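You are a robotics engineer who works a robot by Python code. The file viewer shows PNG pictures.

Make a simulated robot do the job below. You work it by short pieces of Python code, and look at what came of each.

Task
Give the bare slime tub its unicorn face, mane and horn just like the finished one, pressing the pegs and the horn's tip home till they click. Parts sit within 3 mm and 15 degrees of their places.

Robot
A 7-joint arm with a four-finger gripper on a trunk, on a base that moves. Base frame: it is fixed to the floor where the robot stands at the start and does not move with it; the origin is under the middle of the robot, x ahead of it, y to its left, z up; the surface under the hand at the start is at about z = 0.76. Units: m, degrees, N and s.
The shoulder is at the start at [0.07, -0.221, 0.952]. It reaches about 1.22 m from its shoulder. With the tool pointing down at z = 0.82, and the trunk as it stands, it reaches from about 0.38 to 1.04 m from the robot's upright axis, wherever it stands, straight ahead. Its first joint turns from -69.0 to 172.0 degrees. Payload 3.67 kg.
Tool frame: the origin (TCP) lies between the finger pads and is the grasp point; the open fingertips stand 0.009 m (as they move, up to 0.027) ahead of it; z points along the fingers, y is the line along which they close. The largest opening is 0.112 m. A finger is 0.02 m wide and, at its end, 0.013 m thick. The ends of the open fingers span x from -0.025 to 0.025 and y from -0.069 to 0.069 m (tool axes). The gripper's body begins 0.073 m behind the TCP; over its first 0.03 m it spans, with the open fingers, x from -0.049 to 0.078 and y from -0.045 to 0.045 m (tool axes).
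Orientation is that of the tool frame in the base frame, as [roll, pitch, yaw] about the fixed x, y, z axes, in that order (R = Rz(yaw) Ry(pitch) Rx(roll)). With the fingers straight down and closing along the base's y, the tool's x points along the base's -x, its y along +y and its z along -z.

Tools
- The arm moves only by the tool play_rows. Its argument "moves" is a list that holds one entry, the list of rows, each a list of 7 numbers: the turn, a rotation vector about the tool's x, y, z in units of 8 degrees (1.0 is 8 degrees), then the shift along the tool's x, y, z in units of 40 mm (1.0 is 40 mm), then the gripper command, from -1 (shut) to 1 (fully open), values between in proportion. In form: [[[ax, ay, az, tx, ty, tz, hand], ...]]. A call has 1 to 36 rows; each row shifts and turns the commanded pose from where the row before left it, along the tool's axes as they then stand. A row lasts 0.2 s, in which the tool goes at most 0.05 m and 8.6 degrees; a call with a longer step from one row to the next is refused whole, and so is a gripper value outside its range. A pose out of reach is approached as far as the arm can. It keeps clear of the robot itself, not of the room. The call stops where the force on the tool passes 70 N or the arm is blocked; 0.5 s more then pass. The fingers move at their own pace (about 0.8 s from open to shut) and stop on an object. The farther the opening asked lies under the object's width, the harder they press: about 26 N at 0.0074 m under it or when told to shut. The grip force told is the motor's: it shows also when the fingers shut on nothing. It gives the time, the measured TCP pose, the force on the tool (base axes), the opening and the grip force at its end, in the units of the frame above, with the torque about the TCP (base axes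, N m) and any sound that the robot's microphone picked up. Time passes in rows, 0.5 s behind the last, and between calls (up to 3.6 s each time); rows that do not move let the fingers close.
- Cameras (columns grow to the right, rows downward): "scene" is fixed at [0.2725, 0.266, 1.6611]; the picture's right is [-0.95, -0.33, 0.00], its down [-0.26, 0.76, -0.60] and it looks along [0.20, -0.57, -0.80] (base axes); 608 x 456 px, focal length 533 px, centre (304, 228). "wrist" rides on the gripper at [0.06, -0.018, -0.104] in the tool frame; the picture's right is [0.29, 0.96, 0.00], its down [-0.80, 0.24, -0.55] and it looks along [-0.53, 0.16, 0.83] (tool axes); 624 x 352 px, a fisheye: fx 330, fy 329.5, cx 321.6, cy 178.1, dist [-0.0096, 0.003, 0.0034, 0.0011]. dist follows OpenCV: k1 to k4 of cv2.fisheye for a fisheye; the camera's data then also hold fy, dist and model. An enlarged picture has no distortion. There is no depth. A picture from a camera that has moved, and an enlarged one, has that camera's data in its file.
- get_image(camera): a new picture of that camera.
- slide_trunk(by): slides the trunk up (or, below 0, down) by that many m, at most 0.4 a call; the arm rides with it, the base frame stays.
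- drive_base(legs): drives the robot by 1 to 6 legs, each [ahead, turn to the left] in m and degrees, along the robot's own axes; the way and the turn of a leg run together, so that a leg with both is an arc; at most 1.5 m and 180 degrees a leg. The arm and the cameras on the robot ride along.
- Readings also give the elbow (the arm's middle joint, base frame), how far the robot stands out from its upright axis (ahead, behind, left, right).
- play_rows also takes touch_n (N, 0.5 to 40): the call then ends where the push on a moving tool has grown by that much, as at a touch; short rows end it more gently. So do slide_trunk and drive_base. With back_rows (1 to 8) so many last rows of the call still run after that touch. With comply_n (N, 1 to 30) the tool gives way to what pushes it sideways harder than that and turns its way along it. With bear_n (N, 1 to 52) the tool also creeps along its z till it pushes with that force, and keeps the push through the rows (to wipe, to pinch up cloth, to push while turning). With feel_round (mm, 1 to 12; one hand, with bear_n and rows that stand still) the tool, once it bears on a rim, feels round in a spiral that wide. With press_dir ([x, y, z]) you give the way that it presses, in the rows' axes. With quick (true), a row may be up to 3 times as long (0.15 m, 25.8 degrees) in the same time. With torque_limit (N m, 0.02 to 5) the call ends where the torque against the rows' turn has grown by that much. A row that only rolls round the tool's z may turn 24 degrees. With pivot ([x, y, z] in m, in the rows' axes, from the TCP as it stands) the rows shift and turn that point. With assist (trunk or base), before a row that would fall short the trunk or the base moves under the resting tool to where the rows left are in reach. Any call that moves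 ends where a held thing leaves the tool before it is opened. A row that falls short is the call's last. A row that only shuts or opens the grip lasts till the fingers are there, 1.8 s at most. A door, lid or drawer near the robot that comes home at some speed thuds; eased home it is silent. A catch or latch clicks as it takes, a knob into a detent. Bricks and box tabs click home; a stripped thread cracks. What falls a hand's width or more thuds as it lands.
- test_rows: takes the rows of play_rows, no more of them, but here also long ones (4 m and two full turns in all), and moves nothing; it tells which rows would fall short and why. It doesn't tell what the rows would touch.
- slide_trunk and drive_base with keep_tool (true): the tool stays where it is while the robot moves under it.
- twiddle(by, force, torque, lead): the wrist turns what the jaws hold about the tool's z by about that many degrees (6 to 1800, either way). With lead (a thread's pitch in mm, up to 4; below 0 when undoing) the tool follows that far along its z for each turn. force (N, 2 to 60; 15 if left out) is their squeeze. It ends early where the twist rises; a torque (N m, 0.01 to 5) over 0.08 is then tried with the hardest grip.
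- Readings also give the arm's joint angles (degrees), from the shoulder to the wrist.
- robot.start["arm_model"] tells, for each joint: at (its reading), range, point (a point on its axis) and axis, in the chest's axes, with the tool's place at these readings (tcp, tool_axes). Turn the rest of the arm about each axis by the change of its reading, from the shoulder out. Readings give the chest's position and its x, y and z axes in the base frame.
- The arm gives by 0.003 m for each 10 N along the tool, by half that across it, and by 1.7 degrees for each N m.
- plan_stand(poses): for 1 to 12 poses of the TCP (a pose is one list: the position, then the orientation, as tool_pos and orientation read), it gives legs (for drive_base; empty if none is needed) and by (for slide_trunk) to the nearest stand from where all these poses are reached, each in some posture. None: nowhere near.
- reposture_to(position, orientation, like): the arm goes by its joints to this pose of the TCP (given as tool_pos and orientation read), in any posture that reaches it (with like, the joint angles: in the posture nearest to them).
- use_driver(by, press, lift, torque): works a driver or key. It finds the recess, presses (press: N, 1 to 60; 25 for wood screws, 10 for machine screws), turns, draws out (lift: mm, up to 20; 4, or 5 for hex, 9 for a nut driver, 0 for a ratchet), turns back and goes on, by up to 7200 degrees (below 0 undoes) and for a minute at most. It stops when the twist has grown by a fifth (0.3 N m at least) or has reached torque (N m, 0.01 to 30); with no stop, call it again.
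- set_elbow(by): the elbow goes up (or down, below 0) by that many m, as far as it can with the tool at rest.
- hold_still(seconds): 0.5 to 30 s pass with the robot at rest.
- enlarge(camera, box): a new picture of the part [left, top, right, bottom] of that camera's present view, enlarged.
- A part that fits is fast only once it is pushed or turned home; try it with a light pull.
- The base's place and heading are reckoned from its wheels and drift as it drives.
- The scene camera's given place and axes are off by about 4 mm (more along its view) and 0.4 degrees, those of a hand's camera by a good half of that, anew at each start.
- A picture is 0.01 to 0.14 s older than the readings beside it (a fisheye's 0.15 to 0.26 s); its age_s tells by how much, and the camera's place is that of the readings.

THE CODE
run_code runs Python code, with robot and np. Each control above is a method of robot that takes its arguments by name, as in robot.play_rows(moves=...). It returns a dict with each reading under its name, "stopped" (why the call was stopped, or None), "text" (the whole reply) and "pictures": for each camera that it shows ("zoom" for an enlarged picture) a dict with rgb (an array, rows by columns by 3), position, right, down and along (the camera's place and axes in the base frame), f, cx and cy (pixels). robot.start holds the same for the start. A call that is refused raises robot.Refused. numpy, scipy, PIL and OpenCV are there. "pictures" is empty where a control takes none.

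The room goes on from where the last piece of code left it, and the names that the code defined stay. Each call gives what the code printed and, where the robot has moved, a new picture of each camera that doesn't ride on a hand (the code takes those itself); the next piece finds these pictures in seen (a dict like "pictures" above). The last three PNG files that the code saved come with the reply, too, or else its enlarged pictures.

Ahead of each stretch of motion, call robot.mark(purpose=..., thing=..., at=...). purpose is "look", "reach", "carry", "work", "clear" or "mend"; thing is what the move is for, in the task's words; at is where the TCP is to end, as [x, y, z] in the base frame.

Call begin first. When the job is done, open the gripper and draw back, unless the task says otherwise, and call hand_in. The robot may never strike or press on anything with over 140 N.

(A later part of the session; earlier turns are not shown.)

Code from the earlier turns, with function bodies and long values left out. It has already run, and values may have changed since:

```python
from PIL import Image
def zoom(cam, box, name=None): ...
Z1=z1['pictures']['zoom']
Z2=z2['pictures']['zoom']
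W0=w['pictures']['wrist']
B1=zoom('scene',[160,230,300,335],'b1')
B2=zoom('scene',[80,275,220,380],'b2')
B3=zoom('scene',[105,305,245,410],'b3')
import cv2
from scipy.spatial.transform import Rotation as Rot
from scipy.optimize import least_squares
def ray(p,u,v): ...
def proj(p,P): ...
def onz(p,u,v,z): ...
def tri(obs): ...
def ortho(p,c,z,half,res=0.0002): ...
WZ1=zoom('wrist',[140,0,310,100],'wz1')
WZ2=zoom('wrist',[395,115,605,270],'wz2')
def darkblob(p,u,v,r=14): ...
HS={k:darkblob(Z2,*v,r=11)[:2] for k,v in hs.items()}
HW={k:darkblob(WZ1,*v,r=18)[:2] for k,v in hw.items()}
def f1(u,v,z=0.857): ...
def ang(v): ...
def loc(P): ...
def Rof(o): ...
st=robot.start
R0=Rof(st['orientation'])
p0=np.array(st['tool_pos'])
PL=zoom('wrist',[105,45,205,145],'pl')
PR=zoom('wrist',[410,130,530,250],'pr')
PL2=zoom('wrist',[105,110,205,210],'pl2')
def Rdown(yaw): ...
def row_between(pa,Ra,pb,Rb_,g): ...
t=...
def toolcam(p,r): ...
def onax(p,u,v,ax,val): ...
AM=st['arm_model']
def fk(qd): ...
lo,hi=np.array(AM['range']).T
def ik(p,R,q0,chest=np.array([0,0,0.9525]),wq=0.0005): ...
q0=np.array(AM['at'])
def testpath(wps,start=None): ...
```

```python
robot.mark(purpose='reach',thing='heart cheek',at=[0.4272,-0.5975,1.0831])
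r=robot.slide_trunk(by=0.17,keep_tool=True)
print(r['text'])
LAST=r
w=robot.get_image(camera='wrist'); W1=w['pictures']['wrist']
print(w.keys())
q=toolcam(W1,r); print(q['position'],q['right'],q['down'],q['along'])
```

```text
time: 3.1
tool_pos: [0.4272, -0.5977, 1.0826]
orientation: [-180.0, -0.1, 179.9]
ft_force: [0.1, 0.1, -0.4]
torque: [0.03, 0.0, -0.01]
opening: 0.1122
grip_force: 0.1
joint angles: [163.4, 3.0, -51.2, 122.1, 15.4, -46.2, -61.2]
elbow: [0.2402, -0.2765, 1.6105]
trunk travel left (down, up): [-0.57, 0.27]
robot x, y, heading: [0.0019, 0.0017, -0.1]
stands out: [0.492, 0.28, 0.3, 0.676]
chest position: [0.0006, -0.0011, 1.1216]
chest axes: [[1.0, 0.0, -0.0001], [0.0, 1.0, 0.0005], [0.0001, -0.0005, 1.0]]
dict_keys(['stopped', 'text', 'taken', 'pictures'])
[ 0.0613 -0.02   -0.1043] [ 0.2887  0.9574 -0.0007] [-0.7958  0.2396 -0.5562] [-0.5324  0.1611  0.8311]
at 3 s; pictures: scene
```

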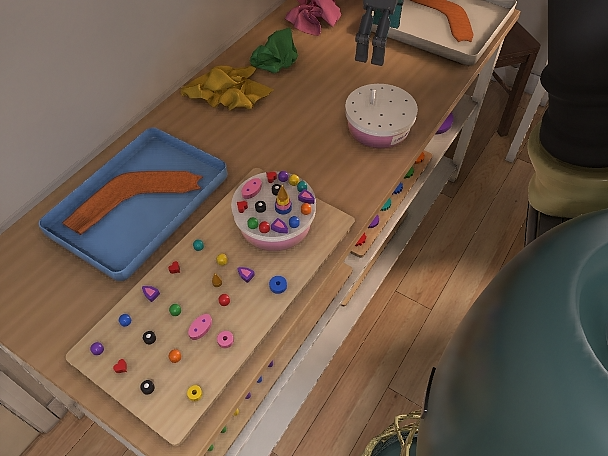

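```python
from scipy.spatial.transform import Slerp
PARTS={'heart1':(0.6955,-0.184),'heart2':(0.689,0.027),'eye1':(0.671,-0.0375),'eye2':(0.6295,0.0445),'snout':(0.594,-0.086),'ear1':(0.5585,-0.217),'ear2':(0.7125,-0.1185),'teal':(0.674,-0.2465),'yellow':(0.6145,-0.2305),'red':(0.5735,-0.149),'green':(0.6505,-0.1005),'blue':(0.7275,-0.052),'purple':(0.745,0.0125),'orange':(0.609,-0.02),'tip':(0.603,-0.179),'ringB':(0.4915,-0.215),'ringP':(0.5405,-0.078),'ringY':(0.5485,0.0285)}
def G(w): return float(np.clip(2*w/0.112-1,-1,1))
CMD={'p':np.array(LAST['tool_pos']),'R':Rof(LAST['orientation']),'g':1.0}
def sm(x): x=np.clip(x,0,1); return x*x*(3-2*x)
def plan(wps,R1=None,g1=None,blend=0.08,vmax=0.046,acc=0.016,turn=(0.0,1.0),grip=(0.0,0.8),vend=None):
    """poses along a rounded polyline from the commanded pose"""
    P=[CMD['p']]+[np.array(w,float) for w in wps]
    pts=[P[0]]
    for i in range(1,len(P)-1):
        a,b,c=P[i-1],P[i],P[i+1]
        bl=blend[i-1] if np.ndim(blend) else blend
        la,lc=np.linalg.norm(b-a),np.linalg.norm(c-b)
        da=min(bl,la*(0.8 if i==1 else 0.5)); dc=min(bl,lc*(0.8 if i==len(P)-2 else 0.5))
        A=b+(a-b)/la*da; C=b+(c-b)/lc*dc
        for t in np.linspace(0,1,20): pts.append((1-t)**2*A+2*t*(1-t)*b+t*t*C)
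    pts.append(P[-1]); pts=np.array(pts)
    s=np.r_[0,np.cumsum(np.linalg.norm(np.diff(pts,axis=0),axis=1)+1e-9)]; L=s[-1]
    R0_=CMD['R']; R1=R0_ if R1 is None else R1; g1=CMD['g'] if g1 is None else g1
    rv=Rot.from_matrix(R0_.T@R1).as_rotvec(); A=np.degrees(np.linalg.norm(rv))
    for n in range(1,80):
        k=np.arange(n); v=np.minimum(np.minimum((k+0.7)*acc,(n-k-0.3)*acc),vmax)
        if v.sum()<L: continue
        ss=np.cumsum(v)/v.sum()
        tt=(k+1)/n
        x=np.clip((tt-turn[0])/(turn[1]-turn[0]),0,1)
        fr=0.75*x+0.25*sm(x)
        if A*np.max(np.diff(np.r_[0,fr]))>8.4: continue
        break
    out=[]
    for i in range(n):
        p=np.array([np.interp(ss[i]*L,s,pts[:,j]) for j in range(3)])
        gf=1.0 if grip[1]<=grip[0] else np.clip((tt[i]-grip[0])/(grip[1]-grip[0]),0,1)
        out.append((p,R0_@Rot.from_rotvec(rv*fr[i]).as_matrix(),CMD['g']+(g1-CMD['g'])*gf))
    return out
def torows(poses):
    p,R=CMD['p'],CMD['R']; rows=[]
    for q,Rq,g in poses:
        rows.append(row_between(p,R,q,Rq,g)); p,R=np.array(q),Rq
    return rows
LOG=[]
def brief(r):
    keys=('time','tool_pos','orientation','ft_force','torque','opening','grip_force','joint angles')
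    print(' | '.join(f'{k}={r[k]}' for k in keys if k in r))
    known=keys+('elbow','trunk travel left (down, up)','robot x, y, heading','stands out','chest position','chest axes')
    for ln in r['text'].split('\n'):
        if ln.split(':')[0] not in known: print('   >>',ln)
def play(poses,check=True,**kw):
    global LAST
    rows=torows(poses)
    if check and len(rows)>6:
        t=robot.test_rows(moves=[rows])
        if 'every row is in reach' not in t['text']: raise RuntimeError(t['text'])
    r=robot.play_rows(moves=[rows],**kw); LAST=r; LOG.append(r)
    CMD.update(p=np.array(poses[-1][0]),R=poses[-1][1],g=poses[-1][2])
    brief(r)
    print('   err mm',(np.array(r['tool_pos'])-CMD['p'])*1000,'deg',Rot.from_matrix(Rof(r['orientation'])@CMD['R'].T).as_rotvec(degrees=True),'chest',r['chest position'])
    return r
p0=CMD['p'].copy(); R0=CMD['R'].copy()
w=[([0.68,-0.18,0.97],220),([0.69,-0.18,0.805],255),([0.65,-0.25,1.0],255),([0.39,-0.66,0.97],260),([0.39,-0.66,0.86],260),([0.39,-0.66,0.98],260),([0.69,0.03,0.98],255),([0.69,0.03,0.805],255),([0.65,-0.1,1.0],255),([0.37,-0.76,0.97],260),([0.37,-0.76,0.86],260)]
print(testpath(w))
tgt=[*PARTS['heart1'],0.88]
ps=plan([[0.66,-0.24,0.99],tgt],R1=Rdown(255),g1=G(0.042),blend=0.12)
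print(len(ps))
robot.mark(purpose='reach',thing='heart cheek',at=tgt)
r=play(ps)
w=robot.get_image(camera='wrist'); W2=w['pictures']['wrist']; Image.fromarray(W2['rgb']).resize((1248,704),Image.LANCZOS).save('w.png')
```

```text
every row is in reach
15
time=6.6 | tool_pos=[0.6949, -0.1823, 0.8823] | orientation=[-179.9, 0.0, -105.1] | ft_force=[0.5, 0.5, 0.6] | torque=[-0.04, -0.01, -0.02] | opening=0.0419 | grip_force=0.0 | joint angles=[140.9, -9.5, -2.8, 111.4, 18.2, -30.7, -86.9]
   >> joints allow a turn about the tool's z of: [30.0, -150.0]
   err mm [-0.6  1.7  2.3] deg [-0.026  -0.0966 -0.1   ] chest [0.0006, -0.0007, 1.1221]
at 7 s; pictures: scene, w.png
```

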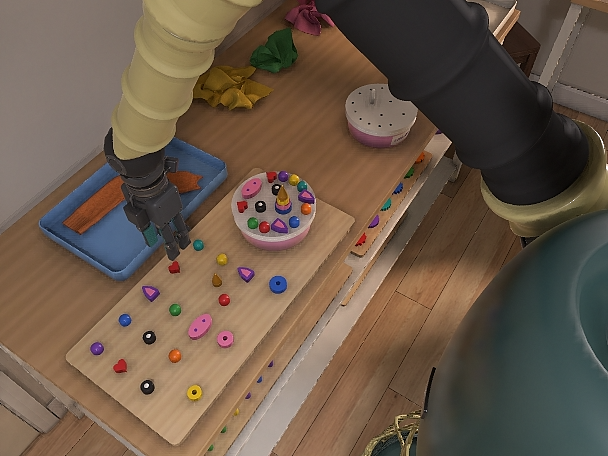

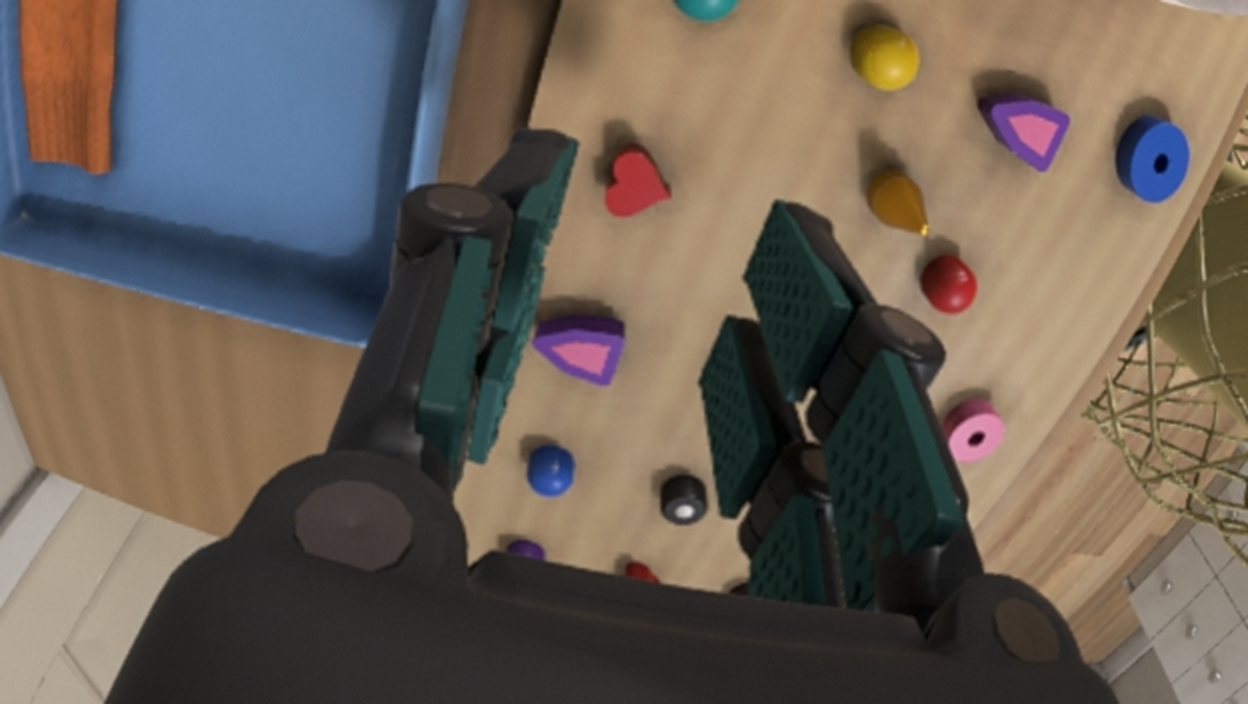

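```python
R2=LAST
q=toolcam(W2,LAST); print(q['position'],q['right'],q['down'],q['along'])
A1=zoom('wrist',[255,45,365,155]); A2=zoom('wrist',[335,90,455,210]); A3=zoom('wrist',[480,20,610,150]); A4=zoom('wrist',[255,145,375,275])
A5=zoom('wrist',[400,0,500,130]); A6=zoom('wrist',[445,175,525,255])
def sheet(ps,name,cols=2):
    ims=[p['rgb'] if isinstance(p,dict) else p for p in ps]
    h=max(i.shape[0] for i in ims); w=max(i.shape[1] for i in ims)
    rows=(len(ims)+cols-1)//cols; S=np.zeros((rows*h,cols*w,3),np.uint8)
    for k,i in enumerate(ims): S[(k//cols)*h:(k//cols)*h+i.shape[0],(k%cols)*w:(k%cols)*w+i.shape[1]]=i
    Image.fromarray(S).save(name+'.png')
sheet([A1,A2],'s1'); sheet([A3,A4],'s2'); sheet([A5,A6],'s3')
print(A1['position'],W2['position'],A1['f'],A2['f'])
```

```text
[ 0.0619 -0.0187 -0.1022] [0.2888 0.9574 0.0002] [-0.7963  0.2403 -0.555 ] [-0.5314  0.1601  0.8318]
[ 0.6967 -0.2469  0.9845] [ 0.6967 -0.2469  0.9845] 1711.6 1562.3
at 7 s; pictures: s1.png, s2.png, s3.png
```

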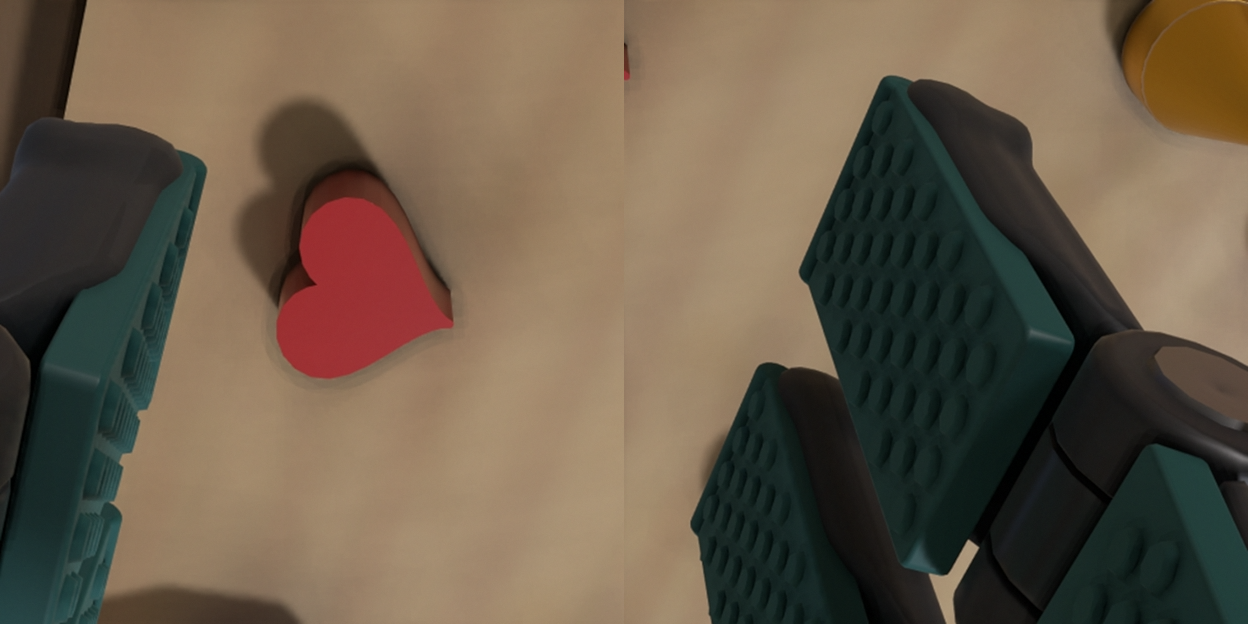

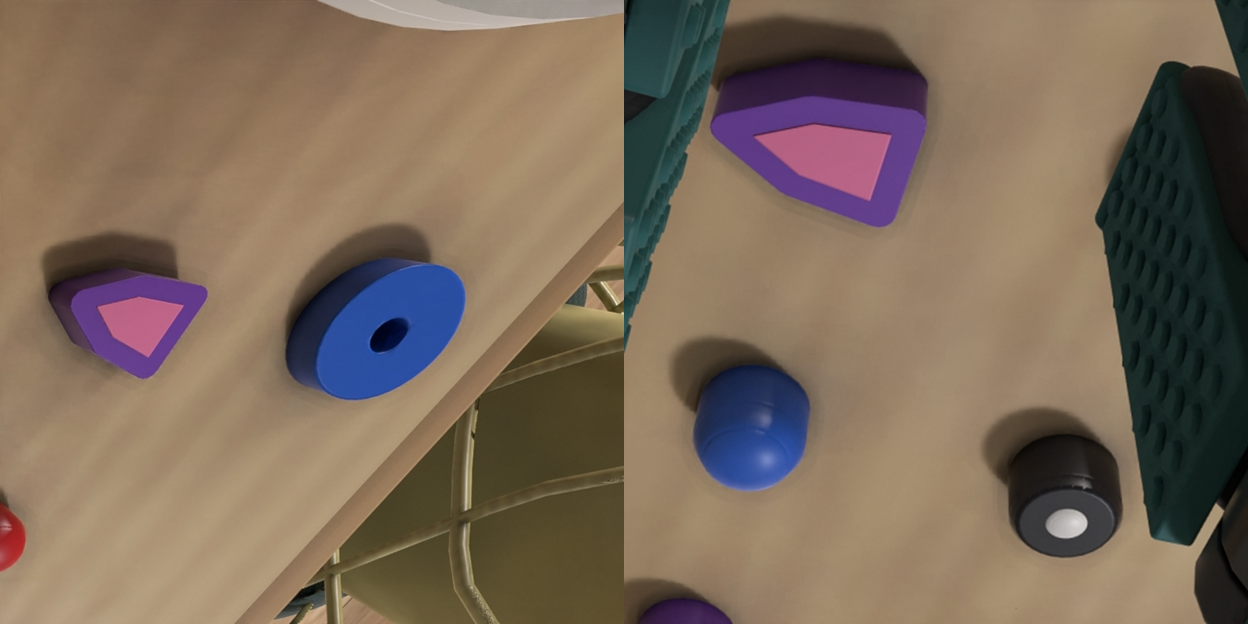

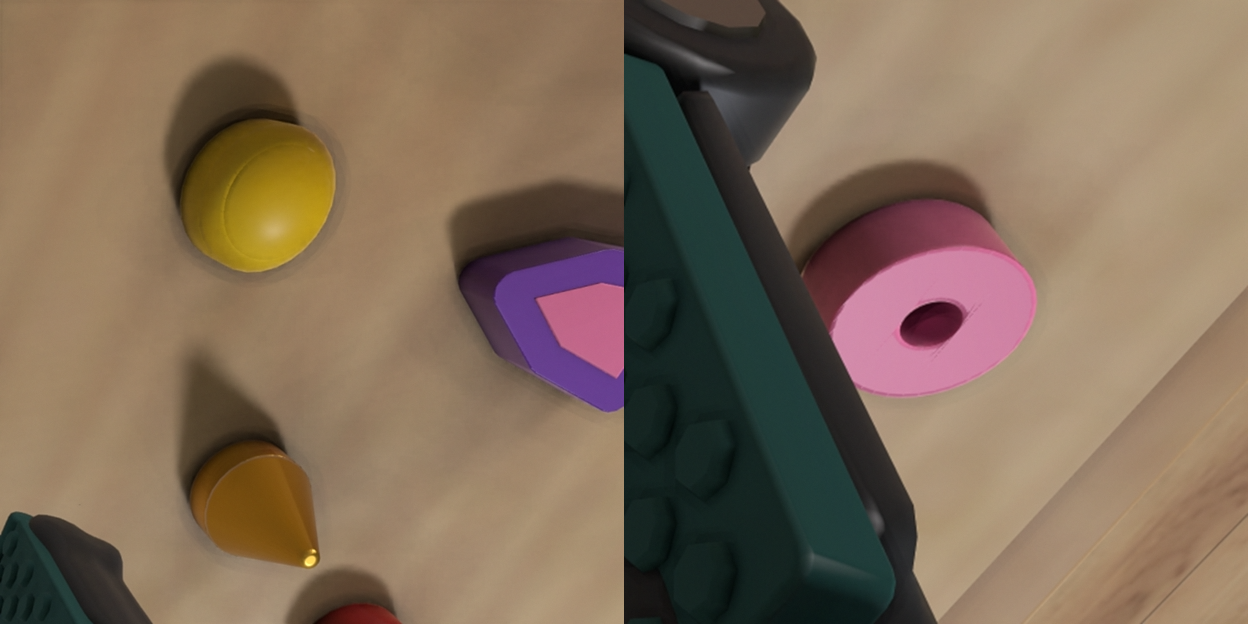

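```python
def camR(p):
    M=np.stack([p['right'],p['down'],p['along']],1); U,_,Vt=np.linalg.svd(M); return U@Vt
qa=toolcam(W0,st); qb=toolcam(W1,r0:= {'orientation':[-180.0,-0.1,179.9],'tool_pos':[0.4272,-0.5977,1.0826]})
MP=np.array([0.0613,-0.0201,-0.1043]); MR=Rot.from_matrix([camR(qa),camR(qb),camR(q)]).mean().as_matrix()
def toolpose(p):
    R=camR(p)@MR.T; return np.array(p['position'])-R@MP,R
def iswrist(p): return abs(p['position'][2]-1.6611)>1e-6
CAL={'w':np.zeros(6),'s':np.zeros(6)}
def cor(p,cal=None,intool=False):
    cal=cal or CAL; q=dict(p)
    if iswrist(p):
        c=cal['w']; t,R=toolpose(p)
        if intool: t,R=np.zeros(3),np.eye(3)
        q['position']=t+R@(MP+c[:3]); M=R@Rot.from_rotvec(c[3:]).as_matrix()@MR
    else:
        c=cal['s']; q['position']=np.array(p['position'])+c[:3]; M=Rot.from_rotvec(c[3:]).as_matrix()@camR(p)
    q['right'],q['down'],q['along']=M.T
    return q
def blob(p,u,v,z,half=0.016,res=0.0001,tol=None,show=False):
    """centroid of the like-coloured flat patch around (u,v), rectified at height z"""
    pc=cor(p); c=onz(pc,u,v,z); o=ortho(pc,c,z,half,res).astype(float); n=o.shape[0]
    o=cv2.GaussianBlur(o,(0,0),1.5)
    ref=np.median(o[n//2-5:n//2+6,n//2-5:n//2+6].reshape(-1,3),0)
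    d=np.linalg.norm(o-ref,axis=2); m=(d<(tol or 40)).astype(np.uint8)
    _,lab=cv2.connectedComponents(m); m=(lab==lab[n//2,n//2])
    from scipy.ndimage import binary_fill_holes
    m=binary_fill_holes(m); Y,X=np.nonzero(m)
    P=np.array([c[0]+(X.mean()-n/2)*res,c[1]-(Y.mean()-n/2)*res,z])
    return tuple(proj(pc,P)),P,m.sum()*res*res*1e6
OBS=[]
for k in HS: OBS.append(('h_'+k,Z2,*HS[k]))
for k in HW: OBS.append(('h_'+k,WZ1,*HW[k]))
for nm,p,u,v,tol in (('ear1',A3,140,325,45),('ear1',B1,372,184,40),('ear2',A4,211,160,45),('ear2',B2,305,72,40),('eye1',A4,442,523,110),('eye1',B3,188,134,110),('eye2',B3,180,350,110),('eye2',WZ2,468,433,110)):
    uv,P,a=blob(p,u,v,0.787,tol=tol); print(nm,uv,P,a); OBS.append((nm,p,*uv))
OBS+=[('ringB',A3,390,335),('ringB',B1,513,231),('ringB',WZ2,333,237),('ringP',A6,308,324),('ringP',B3,522,144),('ringP',WZ2,432,328),('ringY',B3,387,379),('ringY',WZ2,527,365),('post',Z2,257,99),('post',WZ1,259,299)]
PADS=[(PL,545,200,25,-56,0),(PL,531,429,5,-56,0),(PL2,514,190,-5,-56,0),(PL2,501,385,-25,-56,0),(PR,279,98,25,56,0),(PR,177,264,5,56,0),(PR,128,338,-5,56,0),(PR,45,472,-25,56,0),
 (A1,206,165,25,-21,1),(A2,261,77,25,21,1),(A2,176,273,5,21,1),(A2,138,364,-5,21,1),(A2,67,524,-25,21,1)]
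def bundle(verbose=True,padw=1.0):
    names=sorted({o[0] for o in OBS if sum(1 for b in OBS if b[0]==o[0])>1}); ix={n:i for i,n in enumerate(names)}
    X0=np.array([tri([(cor(o[1]),o[2],o[3]) for o in OBS if o[0]==n])[0] for n in names])
    ob=[o for o in OBS if o[0] in ix]
    pics={id(o[1]):o[1] for o in ob}; hz=[ix[n] for n in names if n.startswith('h_')]
    def f(x,det=False):
        cal={'w':x[:6],'s':x[6:12]}; ex=x[12:17]; X=x[17:].reshape(-1,3); res=[]
        pcs={k:cor(p,cal) for k,p in pics.items()}
        for n,p,u,v in ob:
            pc=pcs[id(p)]; e=(proj(pc,X[ix[n]])-(u,v))/p['f']*np.linalg.norm(X[ix[n]]-pc['position'])
            res+=list(e/0.0002)
        for p,u,v,X_,Y_,j in PADS:
            pc=cor(p,cal,True); P=np.array([np.sign(X_)*(ex[2] if abs(X_)>10 else ex[3]),Y_*1e-3+np.sign(Y_)*ex[4],ex[j]])
            e=(proj(pc,P)-(u,v))/p['f']*np.linalg.norm(P-pc['position']); res+=list(e/0.0003*padw)
        res+=list(x[:3]/0.002)+list(x[3:6]/np.radians(0.2))+list(x[6:9]/0.004)+list(x[9:12]/np.radians(0.35))
        res+=[(ex[0]-0.0085)/0.0007,(ex[2]-0.025)/0.0007,(ex[3]-0.005)/0.001,ex[4]/0.001]
        res+=list((X[hz,2]-X[hz,2].mean())/0.0001)
        return np.array(res)
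    x0=np.r_[CAL['w'],CAL['s'],0.009,0.024,0.025,0.005,0,X0.ravel()]
    s=least_squares(f,x0,x_scale=0.001,loss='soft_l1',f_scale=2)
    CAL['w']=s.x[:6]; CAL['s']=s.x[6:12]; PT=dict(zip(names,s.x[17:].reshape(-1,3)))
    sd=np.sqrt(np.diag(np.linalg.inv(s.jac.T@s.jac)))
    print('wrist',CAL['w'][:3]*1e3,np.degrees(CAL['w'][3:]),'sd',sd[:3]*1e3,np.degrees(sd[3:6]),'\nscene',CAL['s'][:3]*1e3,np.degrees(CAL['s'][3:]),'pads',s.x[12:17]*1e3,'rms',np.sqrt(np.mean(s.fun[:2*len(ob)]**2))*0.2,'mm; pad rms',np.sqrt(np.mean(s.fun[2*len(ob):2*len(ob)+2*len(PADS)]**2))*0.3/padw)
    if verbose:
        for n in names: print(n,PT[n],(sd[17+3*ix[n]:20+3*ix[n]]*1e3).round(2))
    return PT
PT=bundle()
print(toolpose(W2)[0],CMD['p'])
```

```text
ear1 (np.float64(139.57045987641158), np.float64(321.96019012563613)) [ 0.5633 -0.2105  0.787 ] 177.84000000000003
ear1 (np.float64(372.2914955969397), np.float64(183.878998653853)) [ 0.5584 -0.217   0.787 ] 186.71
ear2 (np.float64(208.1861054863382), np.float64(156.21078303894643)) [ 0.7144 -0.1145  0.787 ] 176.68000000000004
ear2 (np.float64(302.9087006180978), np.float64(71.04600181843304)) [ 0.7129 -0.119   0.787 ] 188.10000000000002
eye1 (np.float64(442.7449270767206), np.float64(523.5699390743185)) [ 0.6725 -0.0338  0.787 ] 45.53000000000001
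eye1 (np.float64(188.0940257022785), np.float64(133.76343114324345)) [ 0.6707 -0.0374  0.787 ] 48.27
eye2 (np.float64(179.65035156126908), np.float64(349.8895258150558)) [0.6291 0.0442 0.787 ] 47.89
eye2 (np.float64(468.1506111984911), np.float64(433.0522508896538)) [0.6322 0.049  0.787 ] 51.410000000000004
wrist [ 0.2811  1.362  -0.6275] [ 0.2718  0.3514 -0.035 ] sd [0.408  0.1135 0.7897] [0.0419 0.1118 0.0576] 
scene [ 0.3244  8.4993 -0.8677] [ 0.0107  0.056  -0.0674] pads [ 8.5489 26.2412 24.9624  5.0423  0.3302] rms 0.0767733749395164 mm; pad rms 0.09778043031462935
ear1 [ 0.5588 -0.211   0.7814] [0.35 0.25 0.93]
ear2 [ 0.7139 -0.1126  0.7817] [0.2  0.41 1.02]
eye1 [ 0.6713 -0.0306  0.7819] [0.25 0.45 1.02]
eye2 [0.6301 0.0513 0.7812] [0.32 0.48 1.13]
h_earA [ 0.4744 -0.6829  0.8236] [0.62 0.29 0.92]
h_earB [ 0.4594 -0.7715  0.8236] [0.69 0.36 0.93]
h_eyeA [ 0.4131 -0.6912  0.8236] [0.61 0.29 0.93]
h_eyeB [ 0.4043 -0.7448  0.8236] [0.65 0.33 0.93]
h_green [ 0.4107 -0.7876  0.8236] [0.68 0.37 0.93]
h_heartA [ 0.3849 -0.6651  0.8236] [0.59 0.28 0.92]
h_orange [ 0.4881 -0.7107  0.8236] [0.65 0.31 0.93]
h_purple [ 0.408  -0.6527  0.8236] [0.59 0.28 0.92]
h_red [ 0.4356 -0.7866  0.8236] [0.69 0.37 0.93]
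h_snout [ 0.3651 -0.7108  0.8236] [0.63 0.31 0.93]
h_teal [ 0.4561 -0.6616  0.8236] [0.6  0.28 0.92]
h_yellow [ 0.4329 -0.6527  0.8236] [0.59 0.28 0.92]
post [ 0.4444 -0.7238  0.864 ] [0.62 0.35 1.  ]
ringB [ 0.4912 -0.2094  0.78  ] [0.4  0.21 0.87]
ringP [ 0.5404 -0.0721  0.7794] [0.33 0.29 0.97]
ringY [0.5493 0.0351 0.7799] [0.37 0.4  1.05]
[ 0.6935 -0.1826  0.8801] [ 0.6955 -0.184   0.88  ]
at 7 s; pictures: none, as the robot has not moved
```

```python
ZT=0.7815
def height(p,top,bot,z):
    pc=cor(p); T=onz(pc,*top,z); o,d=ray(pc,*bot); s=((T-o)[:2]@d[:2])/(d[:2]@d[:2]); return (z-(o+s*d)[2])*1000
print('heart h',height(A1,(453,324),(451,291),ZT),'ear h',height(A4,(302,116),(303,80),ZT),height(A4,(193,97),(194,60),ZT))
print('fin eye',tri([(cor(Z1),322,130),(cor(WZ2),113,305)]))
print('tip apex',tri([(cor(A5),311,559),(cor(B1),240,189)]))
def outline(p,c,z,colfun,half=0.035,res=0.0001):
    o=ortho(cor(p),c,z,half,res); return o
def grid(o,half,res,step=0.005):
    o=o.copy(); n=o.shape[0]
    for k in np.arange(-int(half/step),int(half/step)+1):
        i=int(round(n/2+k*step/res))
        if 0<=i<n:
            col=(255,255,255) if k==0 else (200,200,200)
            o[i,::4]=col; o[::4,i]=col
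    return o
def orthoR(p,c,z,yaw,half,res,intool=False):
    n=int(2*half/res); a=(np.arange(n)-n/2)*res; U,V=np.meshgrid(a,-a)
    cs,sn=np.cos(np.radians(yaw)),np.sin(np.radians(yaw))
    P=np.stack([c[0]+cs*U-sn*V,c[1]+sn*U+cs*V,np.full_like(U,z)],-1)
    uv=proj(cor(p,intool=intool),P).astype(np.float32)
    return cv2.remap(p['rgb'],uv[...,0],uv[...,1],cv2.INTER_CUBIC)
tp,no=onz(cor(A1),453,324,ZT),onz(cor(A1),315,285,ZT)
print(tp,no,np.linalg.norm(tp-no),ang(no-tp))
hc=tp+(no-tp)*10/18
e1=onz(cor(A4),267,135,ZT);e2=onz(cor(A4),246,200,ZT);e3=onz(cor(A4),130,135,ZT); print('ear2 ang',ang(e3-(e1+e2)/2),ang(e1-e2)+90)
sheet([grid(orthoR(A1,hc,ZT,ang(no-tp),0.02,0.00007),0.02,0.00007),grid(orthoR(A4,PT['ear2'],ZT,ang(e3-(e1+e2)/2),0.02,0.00007),0.02,0.00007)],'s1')
print(hc)
```

```text
heart h 12.30588303204938 ear h 11.14773708251937 11.336316775114042
fin eye (array([ 0.5562, -0.3815,  0.8482]), [0.0001808456634864344, 0.0001808456634864295])
tip apex (array([ 0.6053, -0.1776,  0.8032]), [0.0003497673902644742, 0.00034976739026455284])
[ 0.6849 -0.1751  0.7815] [ 0.7018 -0.1794  0.7815] 0.01749665186700059 -14.321157730274921
ear2 ang -15.68998163596859 -14.985595088971309
[ 0.6943 -0.1775  0.7815]
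at 7 s; pictures: s1.png
```

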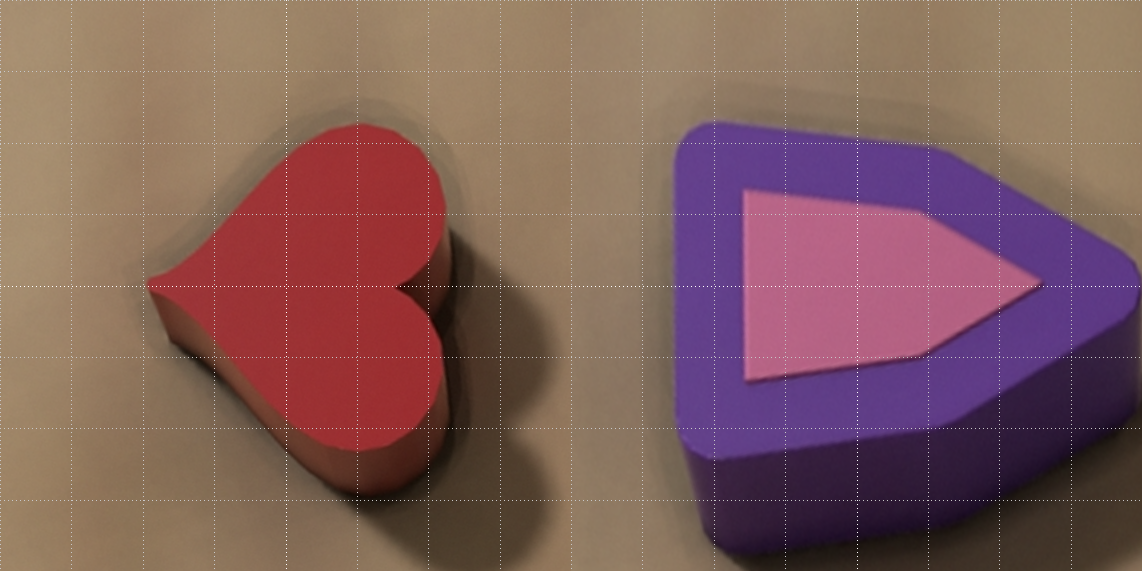

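```python
def wpic():
    return robot.get_image(camera='wrist')['pictures']['wrist']
def sync(p=None):
    p=p or wpic(); t,R=toolpose(p)
    print('   sync: at',t,'d',(t-CMD['p'])*1e3,'deg',Rot.from_matrix(R@CMD['R'].T).as_rotvec(degrees=True))
    CMD.update(p=t,R=R); return p
def U(a): return np.array([np.cos(np.radians(a)),np.sin(np.radians(a)),0])
sync()
tgt=hc+0.0033*U(-15); tgt[2]=0.802
robot.mark(purpose='reach',thing='heart cheek',at=list(tgt))
ps=plan([tgt+[0,0,0.035],tgt],R1=Rdown(255),g1=G(0.036),blend=0.02,acc=0.008,turn=(0,0.6))
r=play(ps)
W3=wpic(); print(toolpose(W3)[0],tgt)
C1=zoom('wrist',[250,70,420,240]); C2=zoom('wrist',[480,20,624,164]); C3=zoom('wrist',[380,0,540,120])
Image.fromarray(W3['rgb']).resize((1248,704),Image.LANCZOS).save('w.png'); sheet([C1,C2],'s1')
sheet([zoom('scene',[140,225,220,285])],'s2',1)
```

```text
sync: at [ 0.6935 -0.1826  0.8801] d [-1.9732  1.3519  0.0882] deg [-0.0918 -0.1474 -0.0961]
time=8.5 | tool_pos=[0.6991, -0.1774, 0.8013] | orientation=[179.8, 0.1, -104.9] | ft_force=[0.8, -0.3, 0.2] | torque=[0.0, 0.03, 0.05] | opening=0.036 | grip_force=0.1 | joint angles=[133.1, -8.9, -2.0, 109.4, 18.7, -24.8, -87.0]
   >> joints allow a turn about the tool's z of: [50.0, -150.0]
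   err mm [ 1.6292  0.9238 -0.7   ] deg [0.1482 0.1674 0.1002] chest [0.0009, -0.0009, 1.1211]
[ 0.6975 -0.1774  0.8009] [ 0.6975 -0.1783  0.802 ]
at 8 s; pictures: scene, w.png, s1.png, s2.png
```

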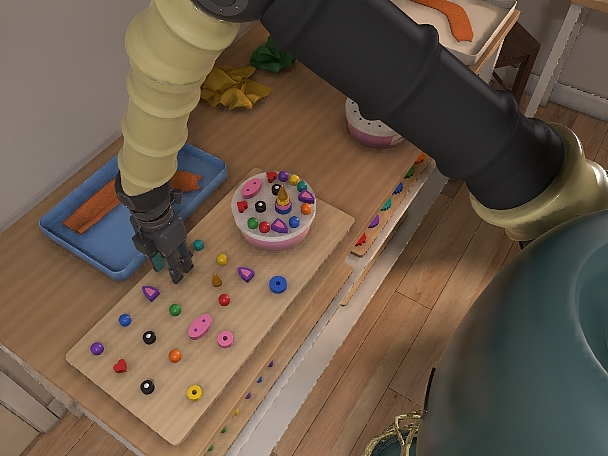

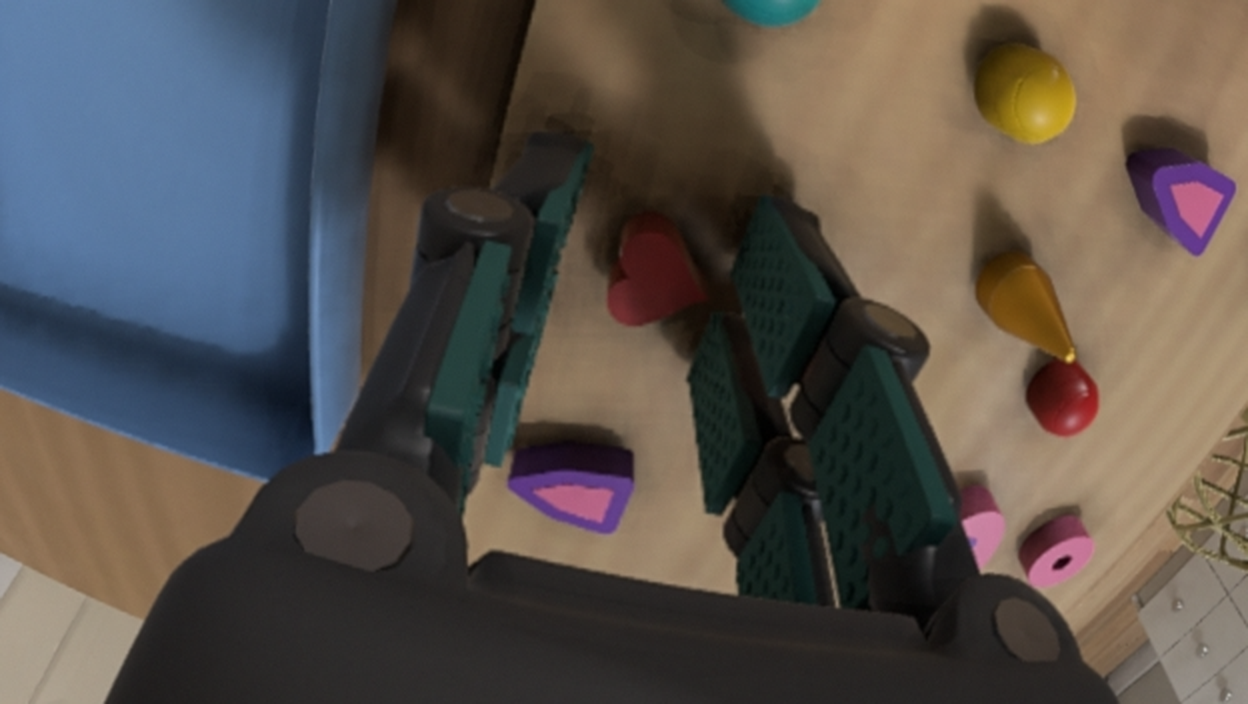

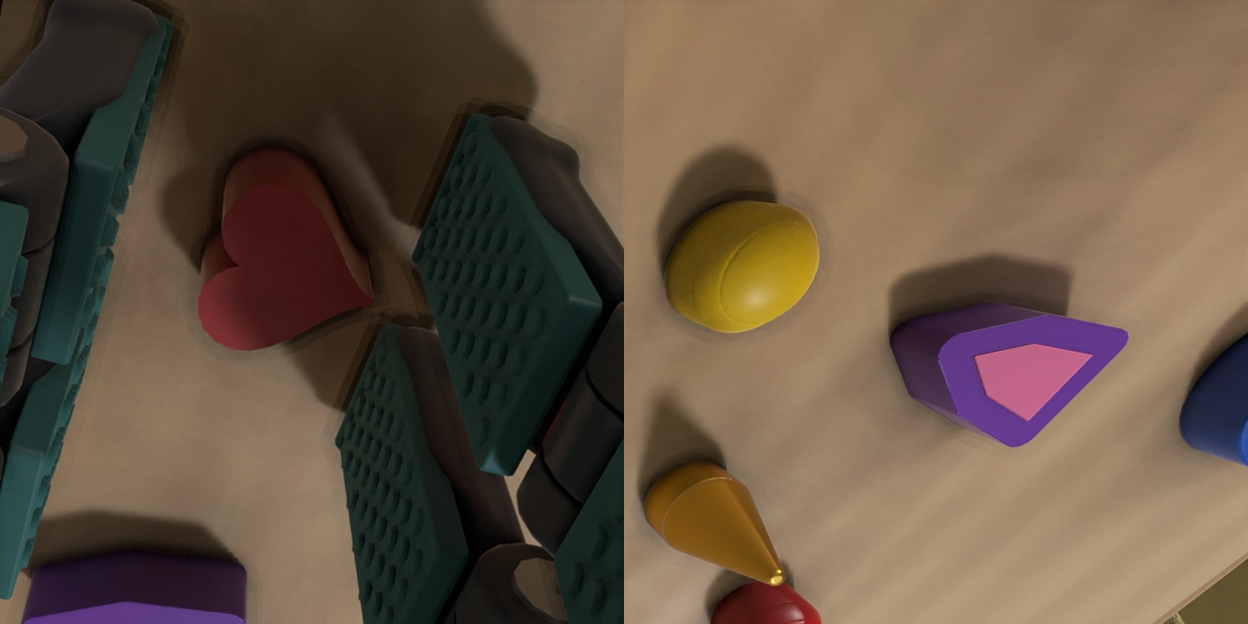

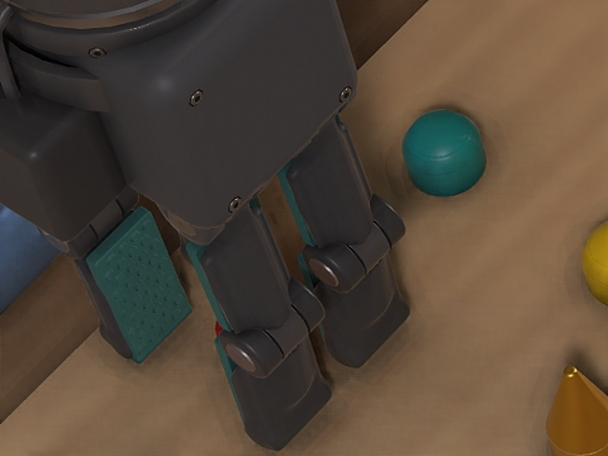

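```python
for p in (W3,C1,C2,wpic()): print(toolpose(p)[0],Rot.from_matrix(toolpose(p)[1]).as_euler('xyz',degrees=True))
C4=zoom('wrist',[235,205,345,285]); C5=zoom('wrist',[470,235,570,315])
sheet([C4,C5],'s1')
uv,P,a=blob(C2,400,380,ZT,tol=45); print(P,a); OBS.append(('ear1',C2,*uv))
OBS+=[('h1tip',A1,453,324),('h1notch',A1,315,285),('h1tip',C1,373,299),('h1notch',C1,236,265),('apex',A5,311,559),('apex',C2,153,577),('apex',B1,240,189)]
PT=bundle()
```

```text
[ 0.6975 -0.1774  0.8009] [ 179.8917    0.0241 -105.0649]
[ 0.6975 -0.1774  0.8009] [ 179.8917    0.0241 -105.0649]
[ 0.6975 -0.1774  0.8009] [ 179.8917    0.0241 -105.0649]
[ 0.6975 -0.1774  0.8009] [ 179.8917    0.0241 -105.0649]
[ 0.557  -0.2106  0.7815] 188.98000000000002
wrist [ 0.0298  1.2518 -0.3326] [0.1578 0.358  0.0345] sd [0.3578 0.1089 0.7923] [0.0369 0.0762 0.0519] 
scene [ 3.4785  8.0121 -2.6507] [-0.0091  0.1044 -0.1921] pads [ 8.4116 25.8216 24.8681  5.0235  0.1589] rms 0.16235951681237434 mm; pad rms 0.15033494582710874
apex [ 0.6056 -0.1776  0.8042] [0.26 0.29 0.84]
ear1 [ 0.5591 -0.2106  0.7831] [0.3  0.25 0.84]
ear2 [ 0.7139 -0.113   0.7826] [0.21 0.39 0.95]
eye1 [ 0.6716 -0.0313  0.7828] [0.28 0.42 0.93]
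eye2 [0.6307 0.0506 0.7828] [0.31 0.44 1.01]
h1notch [ 0.7013 -0.1791  0.7812] [0.25 0.83 1.98]
h1tip [ 0.6843 -0.1748  0.7812] [0.3  0.84 1.91]
h_earA [ 0.4744 -0.6824  0.8235] [0.51 0.28 0.93]
h_earB [ 0.4593 -0.7707  0.8235] [0.57 0.34 0.93]
h_eyeA [ 0.4132 -0.6905  0.8235] [0.5  0.27 0.93]
h_eyeB [ 0.4043 -0.744   0.8235] [0.54 0.31 0.93]
h_green [ 0.4106 -0.7868  0.8235] [0.57 0.34 0.93]
h_heartA [ 0.3851 -0.6645  0.8235] [0.48 0.26 0.93]
h_orange [ 0.488  -0.7102  0.8235] [0.54 0.3  0.93]
h_purple [ 0.4081 -0.6521  0.8235] [0.48 0.26 0.93]
h_red [ 0.4354 -0.7858  0.8235] [0.57 0.34 0.93]
h_snout [ 0.3652 -0.7101  0.8235] [0.51 0.28 0.93]
h_teal [ 0.4562 -0.661   0.8235] [0.49 0.27 0.93]
h_yellow [ 0.433  -0.6521  0.8235] [0.48 0.26 0.93]
post [ 0.4445 -0.7233  0.8637] [0.52 0.33 1.  ]
ringB [ 0.4918 -0.2091  0.7809] [0.3  0.21 0.85]
ringP [ 0.541  -0.0723  0.7805] [0.28 0.27 0.9 ]
ringY [0.5501 0.0346 0.7814] [0.33 0.36 0.96]
at 8 s; pictures: s1.png
```

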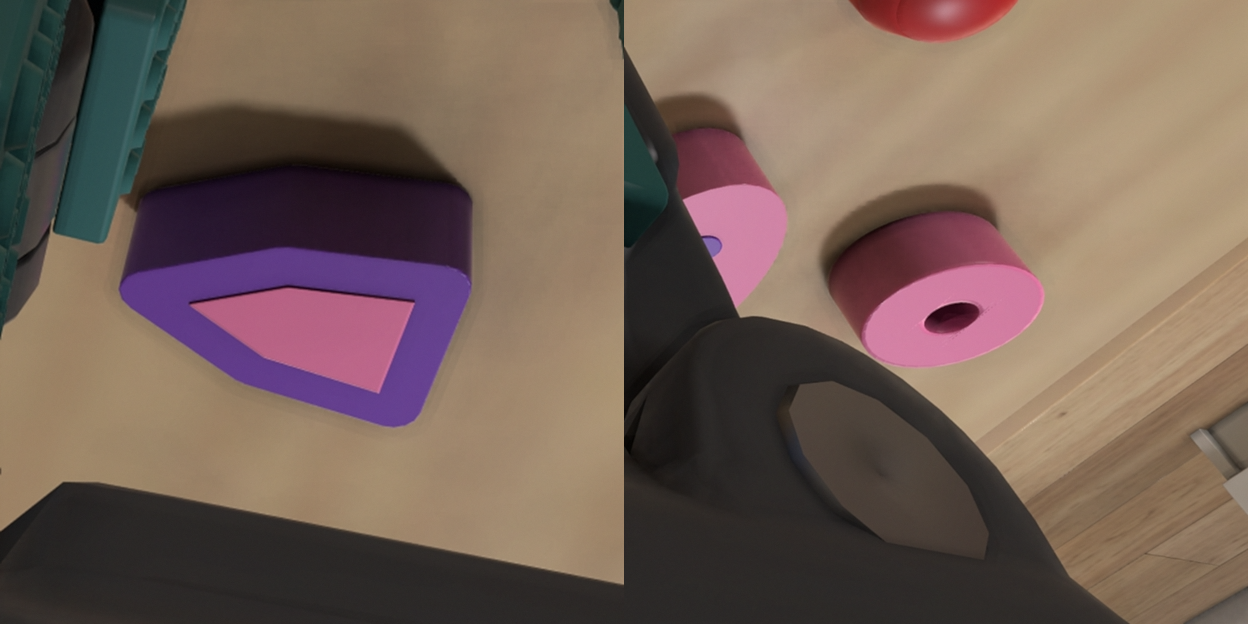

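```python
uv,P,a=blob(C4,320,335,0.7825,tol=45); print(P,a); OBS.append(('ear2',C4,*uv)); OBS.append(('ringP',C5,328,318))
VIEW={}
def vkey(p): return tuple(np.round(np.r_[p['position'],p['along']],4))
def cor(p,cal=None,intool=False,views=None):
    cal=cal or CAL; q=dict(p); views=VIEW if views is None else views
    if iswrist(p):
        c=cal['w']; t,R=toolpose(p); dv=views.get(vkey(p))
        if dv is not None: t=t+dv[:3]; R=Rot.from_rotvec(dv[3:]).as_matrix()@R
        if intool: t,R=np.zeros(3),np.eye(3)
        q['position']=t+R@(MP+c[:3]); M=R@Rot.from_rotvec(c[3:]).as_matrix()@MR
    else:
        c=cal['s']; q['position']=np.array(p['position'])+c[:3]; M=Rot.from_rotvec(c[3:]).as_matrix()@camR(p)
    q['right'],q['down'],q['along']=M.T
    return q
def bundle(verbose=True,sp=0.0004,sr=0.06):
    names=sorted({o[0] for o in OBS if sum(1 for b in OBS if b[0]==o[0])>1}); ix={n:i for i,n in enumerate(names)}
    X0=np.array([tri([(cor(o[1]),o[2],o[3]) for o in OBS if o[0]==n])[0] for n in names])
    ob=[o for o in OBS if o[0] in ix]
    pics={id(o[1]):o[1] for o in ob}; hz=[ix[n] for n in names if n.startswith('h_')]
    grp={k:[o for o in ob if id(o[1])==k] for k in pics}
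    gi={k:(np.array([ix[o[0]] for o in g]),np.array([o[2:4] for o in g],float)) for k,g in grp.items()}
    vk=sorted({vkey(p) for p in pics.values() if iswrist(p)}); nv=len(vk); n0=17+6*nv
    ppics={id(o[0]):o[0] for o in PADS}
    def f(x):
        cal={'w':x[:6],'s':x[6:12]}; ex=x[12:17]; V=x[17:n0].reshape(-1,6); X=x[n0:].reshape(-1,3); res=[]
        views=dict(zip(vk,V))
        for k,p in pics.items():
            pc=cor(p,cal,views=views); I,uv=gi[k]
            res.append(((proj(pc,X[I])-uv)/p['f']*np.linalg.norm(X[I]-pc['position'],axis=1)[:,None]).ravel()/0.00012)
        pp={k:cor(p,cal,True) for k,p in ppics.items()}
        for p,u,v,X_,Y_,j in PADS:
            pc=pp[id(p)]; P=np.array([np.sign(X_)*(ex[2] if abs(X_)>10 else ex[3]),Y_*1e-3+np.sign(Y_)*ex[4],ex[j]])
            res.append((proj(pc,P)-(u,v))/p['f']*np.linalg.norm(P-pc['position'])/0.0002)
        res+=[x[:3]/0.002,x[3:6]/np.radians(0.2),x[6:9]/0.004,x[9:12]/np.radians(0.35)]
        res.append(np.array([(ex[0]-0.0085)/0.0007,(ex[2]-0.025)/0.0007,(ex[3]-0.005)/0.001,ex[4]/0.001]))
        res.append((X[hz,2]-X[hz,2].mean())/0.0001)
        res+=[V[:,:3].ravel()/sp,V[:,3:].ravel()/np.radians(sr)]
        return np.concatenate(res)
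    x0=np.r_[CAL['w'],CAL['s'],0.009,0.026,0.025,0.005,0,np.concatenate([VIEW.get(k,np.zeros(6)) for k in vk]),X0.ravel()]
    s=least_squares(f,x0,x_scale=0.001,loss='soft_l1',f_scale=2.5,max_nfev=25)
    CAL['w']=s.x[:6]; CAL['s']=s.x[6:12]; PT=dict(zip(names,s.x[n0:].reshape(-1,3)))
    VIEW.update(zip(vk,s.x[17:n0].reshape(-1,6)))
    sd=np.sqrt(np.diag(np.linalg.inv(s.jac.T@s.jac)))
    print('wrist',CAL['w'][:3]*1e3,np.degrees(CAL['w'][3:]),'sd',sd[:3]*1e3,np.degrees(sd[3:6]),'\nscene',CAL['s'][:3]*1e3,np.degrees(CAL['s'][3:]),'pads',s.x[12:17]*1e3,'rms',np.sqrt(np.mean(s.fun[:2*len(ob)]**2))*0.12,'mm; pad rms',np.sqrt(np.mean(s.fun[2*len(ob):2*len(ob)+2*len(PADS)]**2))*0.2)
    for k in vk: print(' view',np.array(k[:3]),VIEW[k][:3]*1e3,np.degrees(VIEW[k][3:]))
    if verbose:
        for n in names: print(n,PT[n],(sd[n0+3*ix[n]:n0+3+3*ix[n]]*1e3).round(2))
    return PT
PT=bundle()
for z in (0.018,0.019,0.020,0.021):
    a,b=onz(cor(C1,intool=True),373,299,z),onz(cor(C1,intool=True),236,265,z); print(z,a*1e3,b*1e3,np.linalg.norm(a-b)*1e3)
```

```text
[ 0.7132 -0.1133  0.7825] 182.53000000000003
wrist [ 0.5948  1.1927 -0.5579] [ 0.2221  0.2222 -0.0769] sd [0.2853 0.2083 0.741 ] [0.0747 0.0917 0.0554] 
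scene [-0.2332  7.5312 -0.1019] [0.0543 0.0828 0.0265] pads [ 8.5621 26.248  24.9987  5.0518  0.3768] rms 0.07263861170300341 mm; pad rms 0.09992806741522198
 view [ 0.366  -0.6174  1.1875] [ 0.0838 -0.0453 -0.1905] [0.0092 0.0248 0.0706]
 view [ 0.6967 -0.2469  0.9845] [-0.4646 -0.2026  0.3105] [ 0.0182  0.0262 -0.1235]
 view [ 0.7012 -0.2419  0.9051] [ 0.3618  0.1868 -0.1091] [-0.0047 -0.0443  0.0226]
apex [ 0.605  -0.1774  0.8034] [0.33 0.38 0.84]
ear1 [ 0.5584 -0.2108  0.7821] [0.36 0.36 0.85]
ear2 [ 0.7136 -0.1122  0.7818] [0.36 0.47 0.89]
eye1 [ 0.6708 -0.0302  0.7823] [0.39 0.53 0.91]
eye2 [0.6293 0.0517 0.7823] [0.47 0.59 1.01]
h1notch [ 0.7013 -0.1792  0.7812] [0.33 0.66 1.51]
h1tip [ 0.6842 -0.1745  0.7803] [0.34 0.63 1.38]
h_earA [ 0.4749 -0.6825  0.8238] [0.58 0.45 0.88]
h_earB [ 0.4601 -0.771   0.8239] [0.66 0.54 0.88]
h_eyeA [ 0.4137 -0.6909  0.8239] [0.59 0.46 0.88]
h_eyeB [ 0.405  -0.7444  0.8239] [0.64 0.52 0.88]
h_green [ 0.4114 -0.7872  0.8239] [0.67 0.57 0.89]
h_heartA [ 0.3855 -0.6649  0.8239] [0.58 0.45 0.88]
h_orange [ 0.4887 -0.7103  0.8238] [0.61 0.47 0.88]
h_purple [ 0.4085 -0.6525  0.8239] [0.56 0.43 0.88]
h_red [ 0.4363 -0.7861  0.8239] [0.67 0.56 0.89]
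h_snout [ 0.3658 -0.7106  0.8239] [0.62 0.49 0.88]
h_teal [ 0.4566 -0.6613  0.8238] [0.56 0.43 0.88]
h_yellow [ 0.4334 -0.6524  0.8238] [0.56 0.43 0.88]
post [ 0.445  -0.7235  0.8642] [0.59 0.49 0.9 ]
ringB [ 0.4909 -0.2093  0.7807] [0.38 0.37 0.85]
ringP [ 0.5399 -0.0718  0.7801] [0.39 0.47 0.9 ]
ringY [0.5486 0.0353 0.7808] [0.46 0.55 0.96]
0.018 [ 2.2517 13.3237 18.    ] [ 1.816  -4.0075 18.    ] 17.336693405262594
0.019 [ 1.7663 13.586  19.    ] [ 1.327  -3.8862 19.    ] 17.477805202141365
0.02 [ 1.2808 13.8484 20.    ] [ 0.838 -3.765 20.   ] 17.61891699902013
0.021 [ 0.7954 14.1107 21.    ] [ 0.349  -3.6437 21.    ] 17.76002879589889
at 8 s; pictures: none, as the robot has not moved
```

```python
sync()
tgt=CMD['p']+CMD['R']@np.array([0.001,0.0008,0.0025])
robot.mark(purpose='reach',thing='heart cheek',at=list(tgt))
R=CMD['R']
ps=[(tgt,R,G(0.026)),(tgt,R,G(0.018)),(tgt,R,G(0.010)),(tgt,R,G(0.006)),(tgt,R,G(0.006)),(tgt,R,G(0.006))]
r=play(ps)
W4=wpic(); print(toolpose(W4)[0],tgt)
D1=zoom('wrist',[270,70,390,190]); D2=zoom('wrist',[250,50,430,270])
sheet([D1,D2],'s1')
```

```text
sync: at [ 0.6975 -0.1774  0.8009] d [ 0.0737  0.9349 -1.136 ] deg [ 0.0514  0.0983 -0.0649]
time=10.0 | tool_pos=[0.6975, -0.1792, 0.8007] | orientation=[179.8, 0.2, -104.9] | ft_force=[-0.5, 0.4, 0.0] | torque=[0.05, -0.04, 0.0] | opening=0.0152 | grip_force=25.5 | joint angles=[132.9, -8.6, -2.0, 109.5, 18.7, -24.6, -87.1]
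   >> mean force: [-0.03, 0.24, 0.7]
   >> joints allow a turn about the tool's z of: [50.0, -150.0]
   err mm [ 0.9922 -1.0556  2.3349] deg [0.1936 0.0431 0.1651] chest [0.0007, -0.0008, 1.1211]
[ 0.6962 -0.1788  0.799 ] [ 0.6965 -0.1781  0.7984]
at 10 s; pictures: scene, s1.png
```

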